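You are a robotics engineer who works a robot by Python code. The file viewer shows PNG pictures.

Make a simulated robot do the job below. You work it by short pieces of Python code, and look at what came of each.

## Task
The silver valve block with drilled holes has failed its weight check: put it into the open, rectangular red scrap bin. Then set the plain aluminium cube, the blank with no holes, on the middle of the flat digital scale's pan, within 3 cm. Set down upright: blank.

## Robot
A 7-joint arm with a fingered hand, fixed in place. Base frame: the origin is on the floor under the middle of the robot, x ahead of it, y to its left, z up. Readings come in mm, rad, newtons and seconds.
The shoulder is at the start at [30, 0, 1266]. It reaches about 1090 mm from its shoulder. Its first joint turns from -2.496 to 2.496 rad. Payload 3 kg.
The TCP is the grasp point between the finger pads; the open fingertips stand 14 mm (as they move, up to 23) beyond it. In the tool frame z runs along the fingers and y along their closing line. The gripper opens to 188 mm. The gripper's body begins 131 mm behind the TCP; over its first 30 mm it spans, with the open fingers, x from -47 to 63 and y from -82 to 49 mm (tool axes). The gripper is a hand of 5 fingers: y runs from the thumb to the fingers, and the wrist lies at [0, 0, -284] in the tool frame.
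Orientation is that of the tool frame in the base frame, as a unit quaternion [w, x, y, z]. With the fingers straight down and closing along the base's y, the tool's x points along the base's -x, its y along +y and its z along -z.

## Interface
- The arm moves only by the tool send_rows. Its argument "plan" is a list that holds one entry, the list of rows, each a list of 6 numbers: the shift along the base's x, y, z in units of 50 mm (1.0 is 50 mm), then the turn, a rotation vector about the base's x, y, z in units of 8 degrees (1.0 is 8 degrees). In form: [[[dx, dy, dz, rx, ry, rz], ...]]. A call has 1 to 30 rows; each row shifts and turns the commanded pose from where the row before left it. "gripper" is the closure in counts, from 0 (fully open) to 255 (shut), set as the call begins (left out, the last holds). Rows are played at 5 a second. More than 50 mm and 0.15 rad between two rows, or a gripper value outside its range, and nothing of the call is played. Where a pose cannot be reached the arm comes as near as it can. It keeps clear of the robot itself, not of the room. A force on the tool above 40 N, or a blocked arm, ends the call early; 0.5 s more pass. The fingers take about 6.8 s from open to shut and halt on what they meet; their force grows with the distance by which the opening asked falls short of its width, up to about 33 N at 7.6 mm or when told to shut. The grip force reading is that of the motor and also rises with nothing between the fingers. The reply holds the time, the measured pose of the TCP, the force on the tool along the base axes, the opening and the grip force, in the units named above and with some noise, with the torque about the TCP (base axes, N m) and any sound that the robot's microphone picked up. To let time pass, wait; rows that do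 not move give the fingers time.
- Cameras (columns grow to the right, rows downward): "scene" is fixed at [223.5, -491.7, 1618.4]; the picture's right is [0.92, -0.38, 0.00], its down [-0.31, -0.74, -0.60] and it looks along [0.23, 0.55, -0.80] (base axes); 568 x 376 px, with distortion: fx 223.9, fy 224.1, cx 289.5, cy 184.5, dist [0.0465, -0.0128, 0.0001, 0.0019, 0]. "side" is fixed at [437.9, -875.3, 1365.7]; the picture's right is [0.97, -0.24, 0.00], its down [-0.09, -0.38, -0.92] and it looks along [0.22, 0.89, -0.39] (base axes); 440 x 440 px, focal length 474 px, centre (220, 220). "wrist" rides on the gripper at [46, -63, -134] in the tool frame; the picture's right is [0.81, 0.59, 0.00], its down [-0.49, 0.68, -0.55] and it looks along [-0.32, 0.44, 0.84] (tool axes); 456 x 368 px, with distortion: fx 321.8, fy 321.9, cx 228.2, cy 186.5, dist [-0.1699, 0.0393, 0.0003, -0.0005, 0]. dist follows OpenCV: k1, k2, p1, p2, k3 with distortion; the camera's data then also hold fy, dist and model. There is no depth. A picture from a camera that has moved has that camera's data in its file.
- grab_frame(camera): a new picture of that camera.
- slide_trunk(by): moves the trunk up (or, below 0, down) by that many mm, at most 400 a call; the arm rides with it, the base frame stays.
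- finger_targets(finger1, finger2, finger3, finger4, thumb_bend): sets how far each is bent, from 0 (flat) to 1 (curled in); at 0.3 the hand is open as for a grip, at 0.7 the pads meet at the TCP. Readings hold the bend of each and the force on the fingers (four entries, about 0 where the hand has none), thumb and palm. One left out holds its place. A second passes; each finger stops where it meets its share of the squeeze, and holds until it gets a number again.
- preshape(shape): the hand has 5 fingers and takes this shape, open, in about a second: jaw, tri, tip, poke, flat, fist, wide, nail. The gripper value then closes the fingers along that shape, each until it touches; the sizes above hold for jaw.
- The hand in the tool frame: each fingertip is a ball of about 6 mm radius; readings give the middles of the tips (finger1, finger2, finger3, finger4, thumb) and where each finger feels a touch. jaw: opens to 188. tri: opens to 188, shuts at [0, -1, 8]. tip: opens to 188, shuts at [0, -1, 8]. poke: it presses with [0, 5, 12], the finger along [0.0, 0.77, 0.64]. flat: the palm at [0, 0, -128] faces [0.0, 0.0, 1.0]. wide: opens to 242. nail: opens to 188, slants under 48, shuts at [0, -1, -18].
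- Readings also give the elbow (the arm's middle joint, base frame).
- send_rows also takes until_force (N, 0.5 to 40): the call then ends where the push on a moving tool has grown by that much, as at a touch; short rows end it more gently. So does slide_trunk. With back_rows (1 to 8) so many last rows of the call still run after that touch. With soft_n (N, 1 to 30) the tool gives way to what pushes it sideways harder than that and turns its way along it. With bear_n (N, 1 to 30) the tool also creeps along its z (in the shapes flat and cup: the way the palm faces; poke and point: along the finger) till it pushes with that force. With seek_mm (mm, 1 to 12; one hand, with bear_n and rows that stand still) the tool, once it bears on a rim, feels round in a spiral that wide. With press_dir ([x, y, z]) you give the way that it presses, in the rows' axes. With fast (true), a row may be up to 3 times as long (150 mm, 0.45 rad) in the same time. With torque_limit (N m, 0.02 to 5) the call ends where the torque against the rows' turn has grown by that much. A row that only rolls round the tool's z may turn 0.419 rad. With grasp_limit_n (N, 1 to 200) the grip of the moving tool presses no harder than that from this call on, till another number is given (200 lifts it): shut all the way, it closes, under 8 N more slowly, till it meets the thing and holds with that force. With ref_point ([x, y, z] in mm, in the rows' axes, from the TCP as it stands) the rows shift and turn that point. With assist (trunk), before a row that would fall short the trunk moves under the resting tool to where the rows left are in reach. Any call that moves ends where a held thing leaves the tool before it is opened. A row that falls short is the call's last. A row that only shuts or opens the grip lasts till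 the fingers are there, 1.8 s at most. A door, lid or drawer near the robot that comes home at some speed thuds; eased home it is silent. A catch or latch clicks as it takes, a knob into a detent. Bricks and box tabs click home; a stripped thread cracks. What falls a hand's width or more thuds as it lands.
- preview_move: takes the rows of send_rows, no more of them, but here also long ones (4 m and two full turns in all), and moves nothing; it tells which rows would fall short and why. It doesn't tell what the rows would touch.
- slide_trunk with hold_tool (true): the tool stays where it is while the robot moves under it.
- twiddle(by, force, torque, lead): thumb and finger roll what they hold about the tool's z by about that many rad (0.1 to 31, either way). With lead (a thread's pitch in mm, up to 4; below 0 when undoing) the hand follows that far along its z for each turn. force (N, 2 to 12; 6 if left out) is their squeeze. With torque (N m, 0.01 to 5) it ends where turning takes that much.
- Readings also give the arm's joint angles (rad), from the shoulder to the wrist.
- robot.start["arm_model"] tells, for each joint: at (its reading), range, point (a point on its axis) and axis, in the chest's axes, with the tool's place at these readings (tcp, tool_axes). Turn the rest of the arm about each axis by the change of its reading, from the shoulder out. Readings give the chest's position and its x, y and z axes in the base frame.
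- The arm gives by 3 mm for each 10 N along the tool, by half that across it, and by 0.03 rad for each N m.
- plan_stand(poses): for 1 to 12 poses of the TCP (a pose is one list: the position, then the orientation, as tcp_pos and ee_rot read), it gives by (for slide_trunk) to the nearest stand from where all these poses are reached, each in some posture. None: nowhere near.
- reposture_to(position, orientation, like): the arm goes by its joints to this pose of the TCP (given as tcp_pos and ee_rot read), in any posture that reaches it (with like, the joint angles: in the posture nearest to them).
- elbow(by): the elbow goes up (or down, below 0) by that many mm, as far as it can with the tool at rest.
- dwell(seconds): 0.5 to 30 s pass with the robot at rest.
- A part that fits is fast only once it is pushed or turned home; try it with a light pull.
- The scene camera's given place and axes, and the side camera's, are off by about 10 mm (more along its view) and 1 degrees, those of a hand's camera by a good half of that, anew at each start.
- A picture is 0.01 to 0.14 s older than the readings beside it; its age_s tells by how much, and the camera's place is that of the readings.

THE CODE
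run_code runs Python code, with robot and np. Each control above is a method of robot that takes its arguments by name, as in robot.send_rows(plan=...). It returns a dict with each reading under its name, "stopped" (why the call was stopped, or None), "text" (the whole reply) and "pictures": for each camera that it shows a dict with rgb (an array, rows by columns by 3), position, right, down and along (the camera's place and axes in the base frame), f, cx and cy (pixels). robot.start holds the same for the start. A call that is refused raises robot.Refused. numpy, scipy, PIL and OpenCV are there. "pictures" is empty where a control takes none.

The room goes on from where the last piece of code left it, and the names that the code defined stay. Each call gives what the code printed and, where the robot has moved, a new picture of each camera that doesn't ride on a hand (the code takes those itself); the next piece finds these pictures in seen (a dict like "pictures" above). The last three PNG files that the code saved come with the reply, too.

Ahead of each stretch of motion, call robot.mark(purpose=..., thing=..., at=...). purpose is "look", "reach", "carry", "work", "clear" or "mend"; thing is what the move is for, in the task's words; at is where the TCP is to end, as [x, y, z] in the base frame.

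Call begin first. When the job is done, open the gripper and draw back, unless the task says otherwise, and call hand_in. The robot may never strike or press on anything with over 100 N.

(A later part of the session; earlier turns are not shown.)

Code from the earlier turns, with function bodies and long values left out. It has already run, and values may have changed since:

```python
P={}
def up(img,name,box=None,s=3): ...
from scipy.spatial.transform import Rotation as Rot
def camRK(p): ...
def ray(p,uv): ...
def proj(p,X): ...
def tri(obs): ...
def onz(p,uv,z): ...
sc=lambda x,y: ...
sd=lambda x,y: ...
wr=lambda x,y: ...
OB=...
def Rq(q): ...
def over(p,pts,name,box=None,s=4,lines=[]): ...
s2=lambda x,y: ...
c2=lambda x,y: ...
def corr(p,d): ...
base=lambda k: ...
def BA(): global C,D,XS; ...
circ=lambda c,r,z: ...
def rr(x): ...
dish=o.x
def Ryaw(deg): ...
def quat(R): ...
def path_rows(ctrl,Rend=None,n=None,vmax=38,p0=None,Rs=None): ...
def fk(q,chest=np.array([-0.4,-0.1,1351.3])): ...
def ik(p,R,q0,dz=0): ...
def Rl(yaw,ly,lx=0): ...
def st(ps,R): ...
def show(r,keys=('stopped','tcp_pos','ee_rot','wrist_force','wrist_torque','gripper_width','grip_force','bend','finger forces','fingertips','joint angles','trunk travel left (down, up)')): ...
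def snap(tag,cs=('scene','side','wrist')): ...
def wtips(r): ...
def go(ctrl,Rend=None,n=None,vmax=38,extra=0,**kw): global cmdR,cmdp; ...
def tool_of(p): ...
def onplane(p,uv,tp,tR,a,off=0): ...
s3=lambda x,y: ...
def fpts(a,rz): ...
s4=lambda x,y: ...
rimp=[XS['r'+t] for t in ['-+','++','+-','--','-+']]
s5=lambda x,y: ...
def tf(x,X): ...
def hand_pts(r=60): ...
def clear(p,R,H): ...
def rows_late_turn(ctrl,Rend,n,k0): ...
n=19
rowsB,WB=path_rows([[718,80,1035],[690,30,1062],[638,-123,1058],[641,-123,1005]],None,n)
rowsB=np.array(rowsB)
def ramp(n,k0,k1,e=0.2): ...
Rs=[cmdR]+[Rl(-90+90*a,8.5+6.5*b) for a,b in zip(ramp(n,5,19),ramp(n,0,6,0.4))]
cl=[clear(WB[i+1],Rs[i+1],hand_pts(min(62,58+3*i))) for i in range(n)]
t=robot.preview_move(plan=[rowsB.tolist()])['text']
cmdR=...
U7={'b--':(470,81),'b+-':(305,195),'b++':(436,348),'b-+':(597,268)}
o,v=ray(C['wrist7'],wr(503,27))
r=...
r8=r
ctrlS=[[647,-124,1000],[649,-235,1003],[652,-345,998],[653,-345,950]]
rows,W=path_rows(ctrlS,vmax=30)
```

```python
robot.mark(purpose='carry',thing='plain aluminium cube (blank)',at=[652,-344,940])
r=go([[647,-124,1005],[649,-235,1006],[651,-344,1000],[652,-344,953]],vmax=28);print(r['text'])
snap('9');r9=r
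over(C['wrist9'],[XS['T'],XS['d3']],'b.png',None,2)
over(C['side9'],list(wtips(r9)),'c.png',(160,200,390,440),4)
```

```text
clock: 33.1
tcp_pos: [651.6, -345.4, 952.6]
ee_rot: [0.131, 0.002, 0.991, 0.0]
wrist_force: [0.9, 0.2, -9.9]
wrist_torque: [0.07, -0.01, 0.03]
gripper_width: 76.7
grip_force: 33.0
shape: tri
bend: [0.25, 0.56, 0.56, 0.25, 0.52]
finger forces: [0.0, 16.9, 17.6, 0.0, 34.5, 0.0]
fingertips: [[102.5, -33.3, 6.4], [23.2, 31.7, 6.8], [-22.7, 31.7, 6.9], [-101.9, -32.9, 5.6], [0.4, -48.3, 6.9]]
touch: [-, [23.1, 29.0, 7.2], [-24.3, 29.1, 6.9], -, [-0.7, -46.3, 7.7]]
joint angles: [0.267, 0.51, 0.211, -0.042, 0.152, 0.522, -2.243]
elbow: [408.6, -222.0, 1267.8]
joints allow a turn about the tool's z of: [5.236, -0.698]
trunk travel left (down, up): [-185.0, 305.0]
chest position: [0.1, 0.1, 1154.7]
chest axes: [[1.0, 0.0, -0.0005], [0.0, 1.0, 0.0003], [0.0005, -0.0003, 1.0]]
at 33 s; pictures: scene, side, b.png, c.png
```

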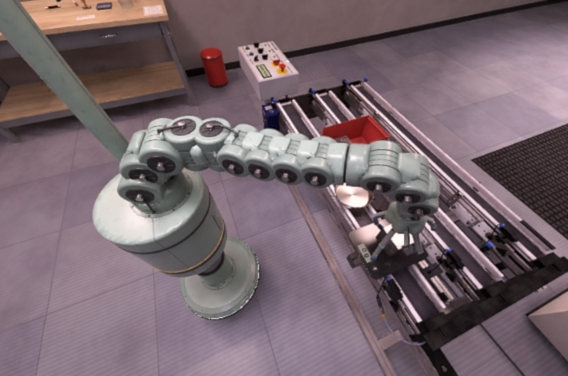

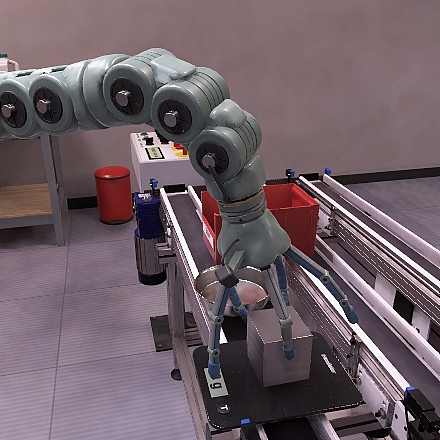

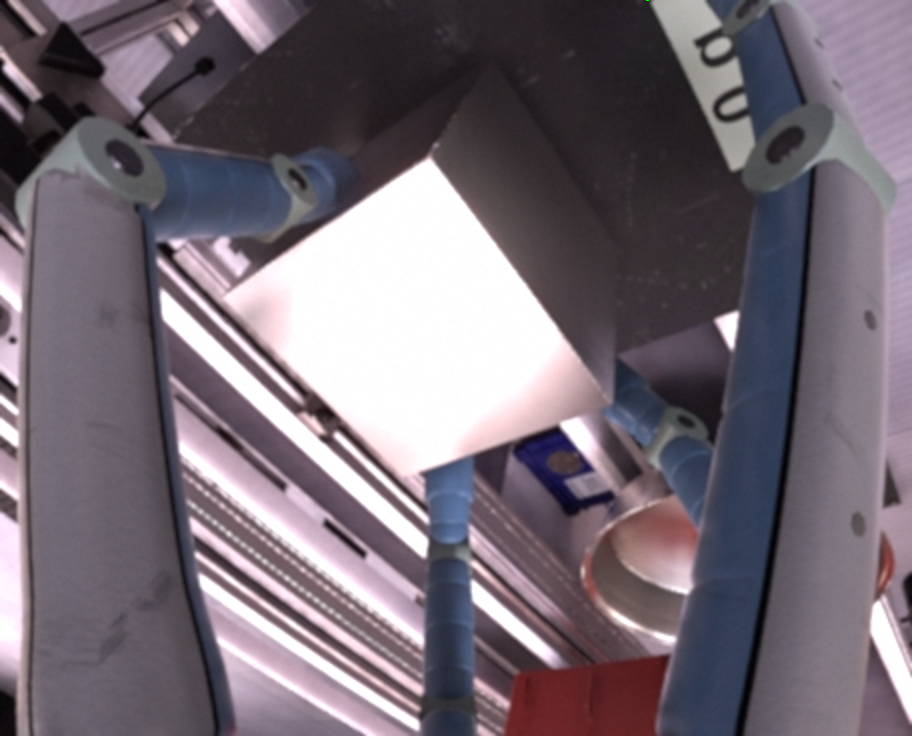

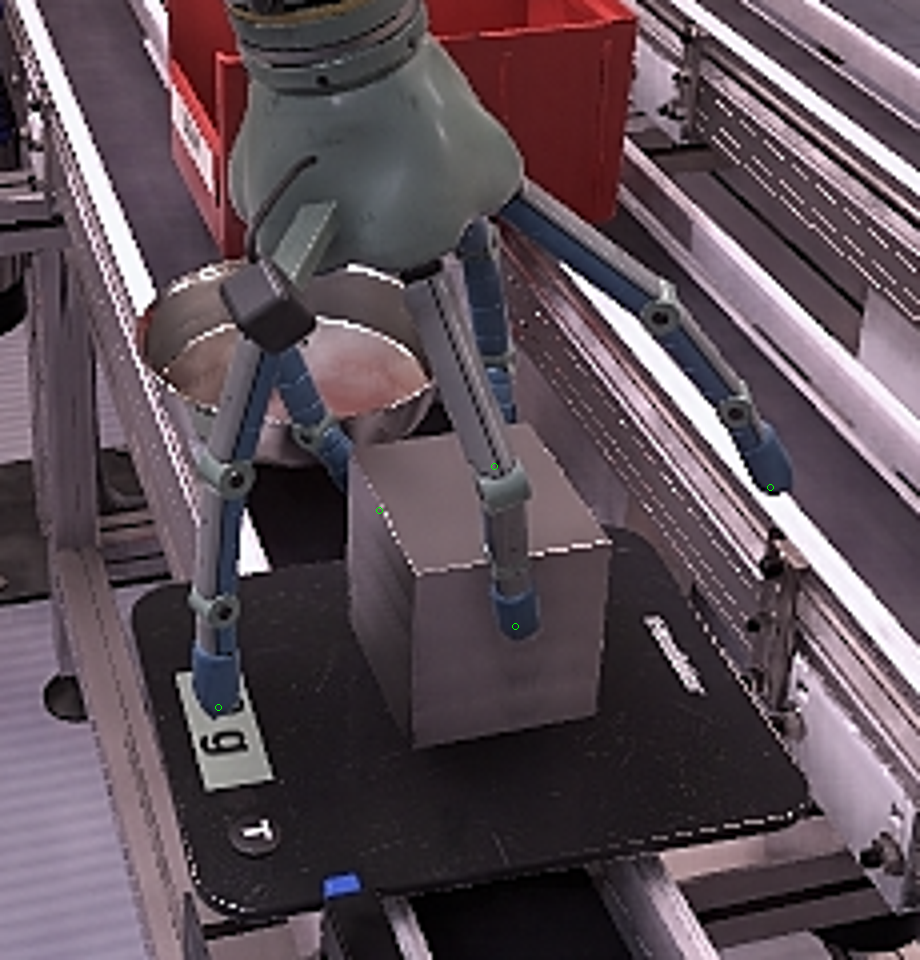

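```python
r=robot.send_rows(plan=[[[0,0,-3/50,0,0,0]]*7],until_force=6);print(r['text'])
cmdp=np.array(r['tcp_pos'],float)
```

```text
clock: 35.3
tcp_pos: [652.8, -344.0, 938.1]
ee_rot: [0.132, 0.002, 0.991, -0.001]
wrist_force: [1.5, 0.4, -7.4]
wrist_torque: [0.05, 0.02, 0.02]
gripper_width: 76.9
grip_force: 32.8
shape: tri
bend: [0.25, 0.56, 0.56, 0.25, 0.52]
finger forces: [0.1, 16.9, 17.5, 0.0, 34.4, 0.1]
fingertips: [[102.5, -33.3, 6.4], [23.2, 31.7, 6.8], [-24.1, 32.0, 7.3], [-101.9, -32.9, 5.6], [0.4, -48.3, 6.9]]
touch: [-, [23.2, 29.4, 6.7], [-23.2, 28.9, 7.1], -, [-0.3, -46.3, 6.8]]
joint angles: [0.26, 0.511, 0.216, -0.028, 0.154, 0.504, -2.253]
elbow: [405.7, -220.4, 1260.7]
joints allow a turn about the tool's z of: [5.236, -0.873]
trunk travel left (down, up): [-177.0, 313.0]
chest position: [-0.1, 0.2, 1154.7]
chest axes: [[1.0, 0.0, -0.0004], [0.0, 1.0, 0.0002], [0.0004, -0.0002, 1.0]]
stopped in row 7: the force on the tool changed by as much as was asked; the commanded pose now lies on the row's line, as far along as the tool got
at 35 s; pictures: scene, side
```

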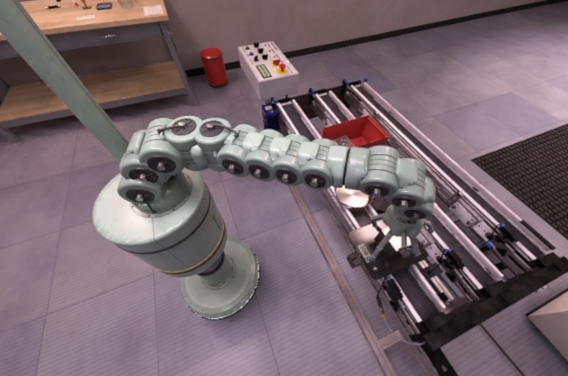

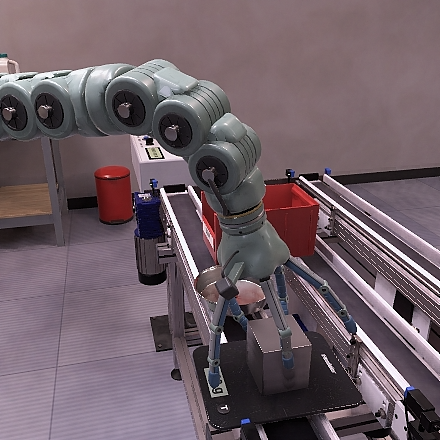

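```python
robot.mark(purpose='clear',thing='plain aluminium cube (blank)',at=[610,-335,1100])
r=robot.send_rows(plan=[[[0]*6]],gripper=105);show(r,('stopped','wrist_force','gripper_width','finger forces'))
ctrl=[[645,-344,1020],[610,-335,1100]]
rows,W=path_rows(ctrl,vmax=32);t=robot.preview_move(plan=[rows])['text'];print(t)
if r['gripper_width']>100 and t.startswith('every'):
    r=go(ctrl,vmax=32,gripper=0);print(r['text'])
snap('A')
over(C['wristA'],[XS['T'],XS['d3']],'b.png',None,2)
over(C['sideA'],[],'c.png',(170,170,390,440),4,[rimp,circ(dish,dish[3],dish[2])])
over(C['sceneA'],[],'a.png',(290,90,470,300),5)
```

```text
stopped : None
wrist_force : [-0.9, 0.0, 0.5]
gripper_width : 110.5
finger forces : [0.0, 0.1, 0.0, 0.0, 0.2, 0.2]
every row is in reach
fingertips at the last pose, as now bent (base frame): [[472.0, -380.0, 1079.0], [577.0, -285.0, 1081.0], [647.0, -285.0, 1100.0], [738.0, -380.0, 1152.0], [612.0, -396.0, 1091.0]]
clock: 39.4
tcp_pos: [609.6, -334.6, 1097.8]
ee_rot: [0.134, 0.002, 0.991, -0.002]
wrist_force: [0.2, 0.3, -0.3]
wrist_torque: [0.01, -0.01, -0.02]
gripper_width: 188.0
grip_force: 0.0
shape: tri
bend: [0.0, 0.3, 0.3, 0.0, 0.3]
finger forces: [0.0, 0.0, 0.0, 0.1, 0.0, 0.0]
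fingertips: [[137.9, -45.1, -17.5], [59.6, 80.8, 7.7], [-58.9, 80.7, 8.7], [-137.3, -45.0, -19.3], [0.2, -100.1, 8.0]]
joint angles: [0.222, 0.386, 0.239, 0.012, -0.023, 0.56, -2.255]
elbow: [367.7, -206.2, 1392.0]
joints allow a turn about the tool's z of: [5.236, -0.698]
trunk travel left (down, up): [-185.0, 305.0]
chest position: [-0.1, -0.0, 1162.2]
chest axes: [[1.0, 0.0, 0.0], [0.0, 1.0, -0.0001], [0.0, 0.0001, 1.0]]
at 39 s; pictures: scene, side, b.png, c.png, a.png
```

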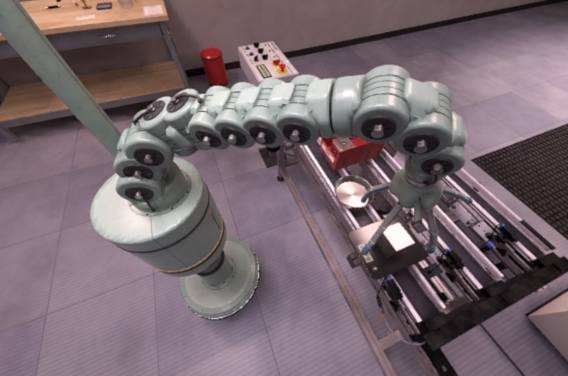

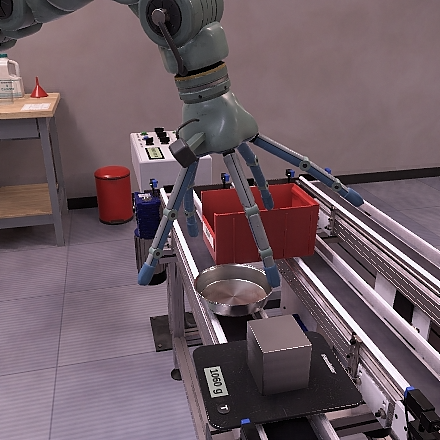

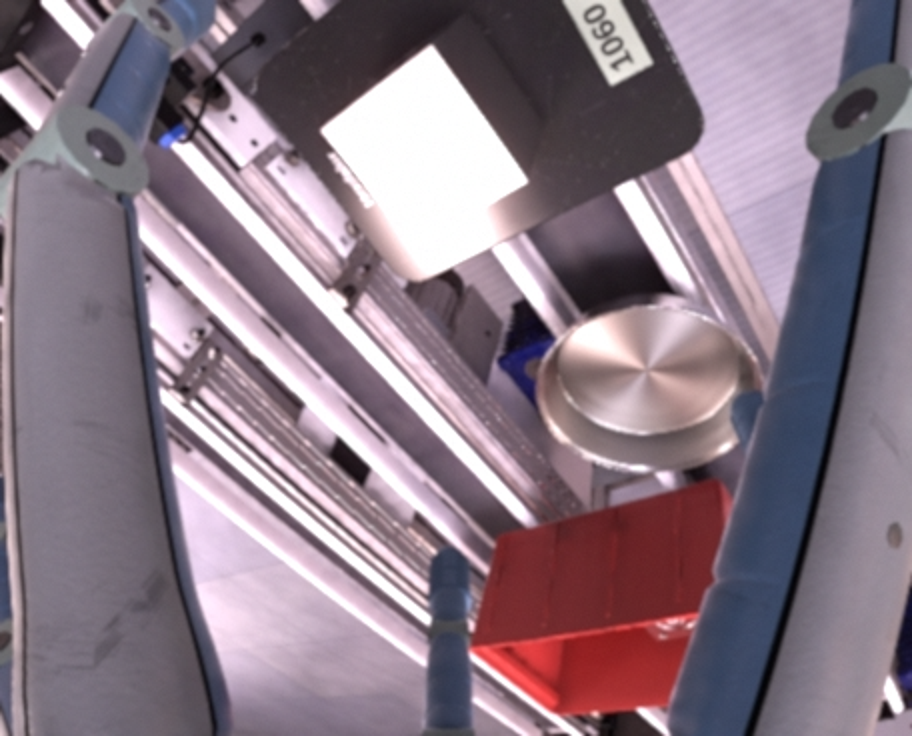

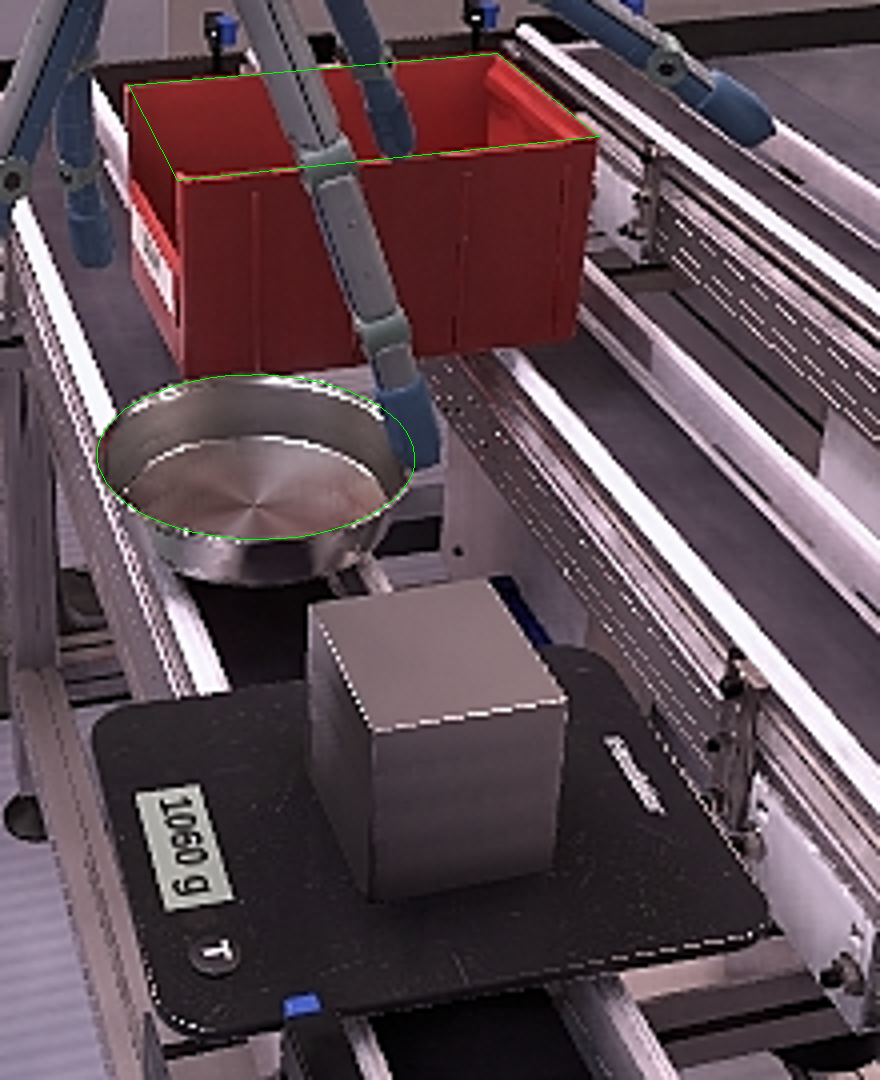

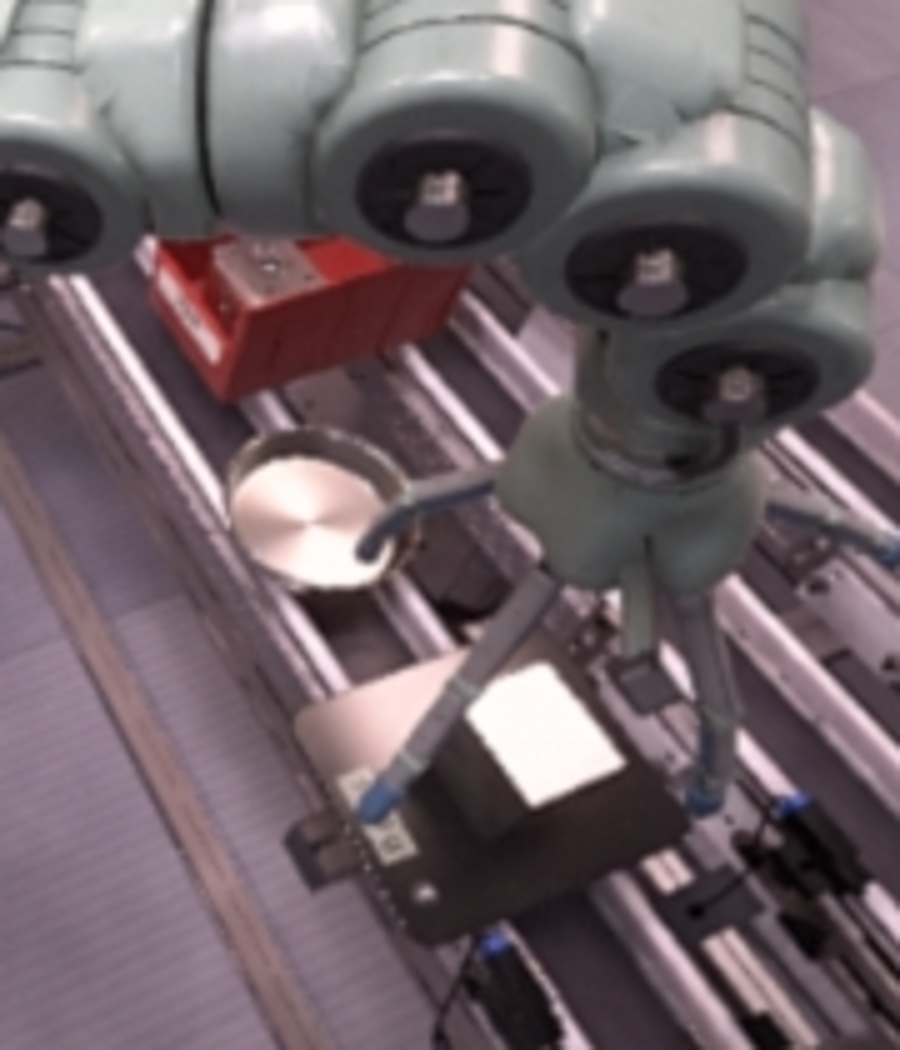

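```python
a=tri([(C['wristA'],wr(528,181)),(C['sideA'],sd(308,605))]);b=tri([(C['wristA'],wr(321,130)),(C['sideA'],sd(567,700))])
c=(a[0]+b[0])/2;print(a,b,c,'off',np.hypot(*(c[:2]-[647,-349.5])))
```

```text
(array([ 618.17, -315.58,  954.97]), [np.float64(0.2), np.float64(0.2)]) (array([ 687.32, -389.02,  954.64]), [np.float64(0.1), np.float64(0.1)]) [ 652.74 -352.3   954.8 ] off 6.3912722645973465
at 39 s; pictures: none, as the robot has not moved
```

Request:
hand_in()

```text
Handed in.
```

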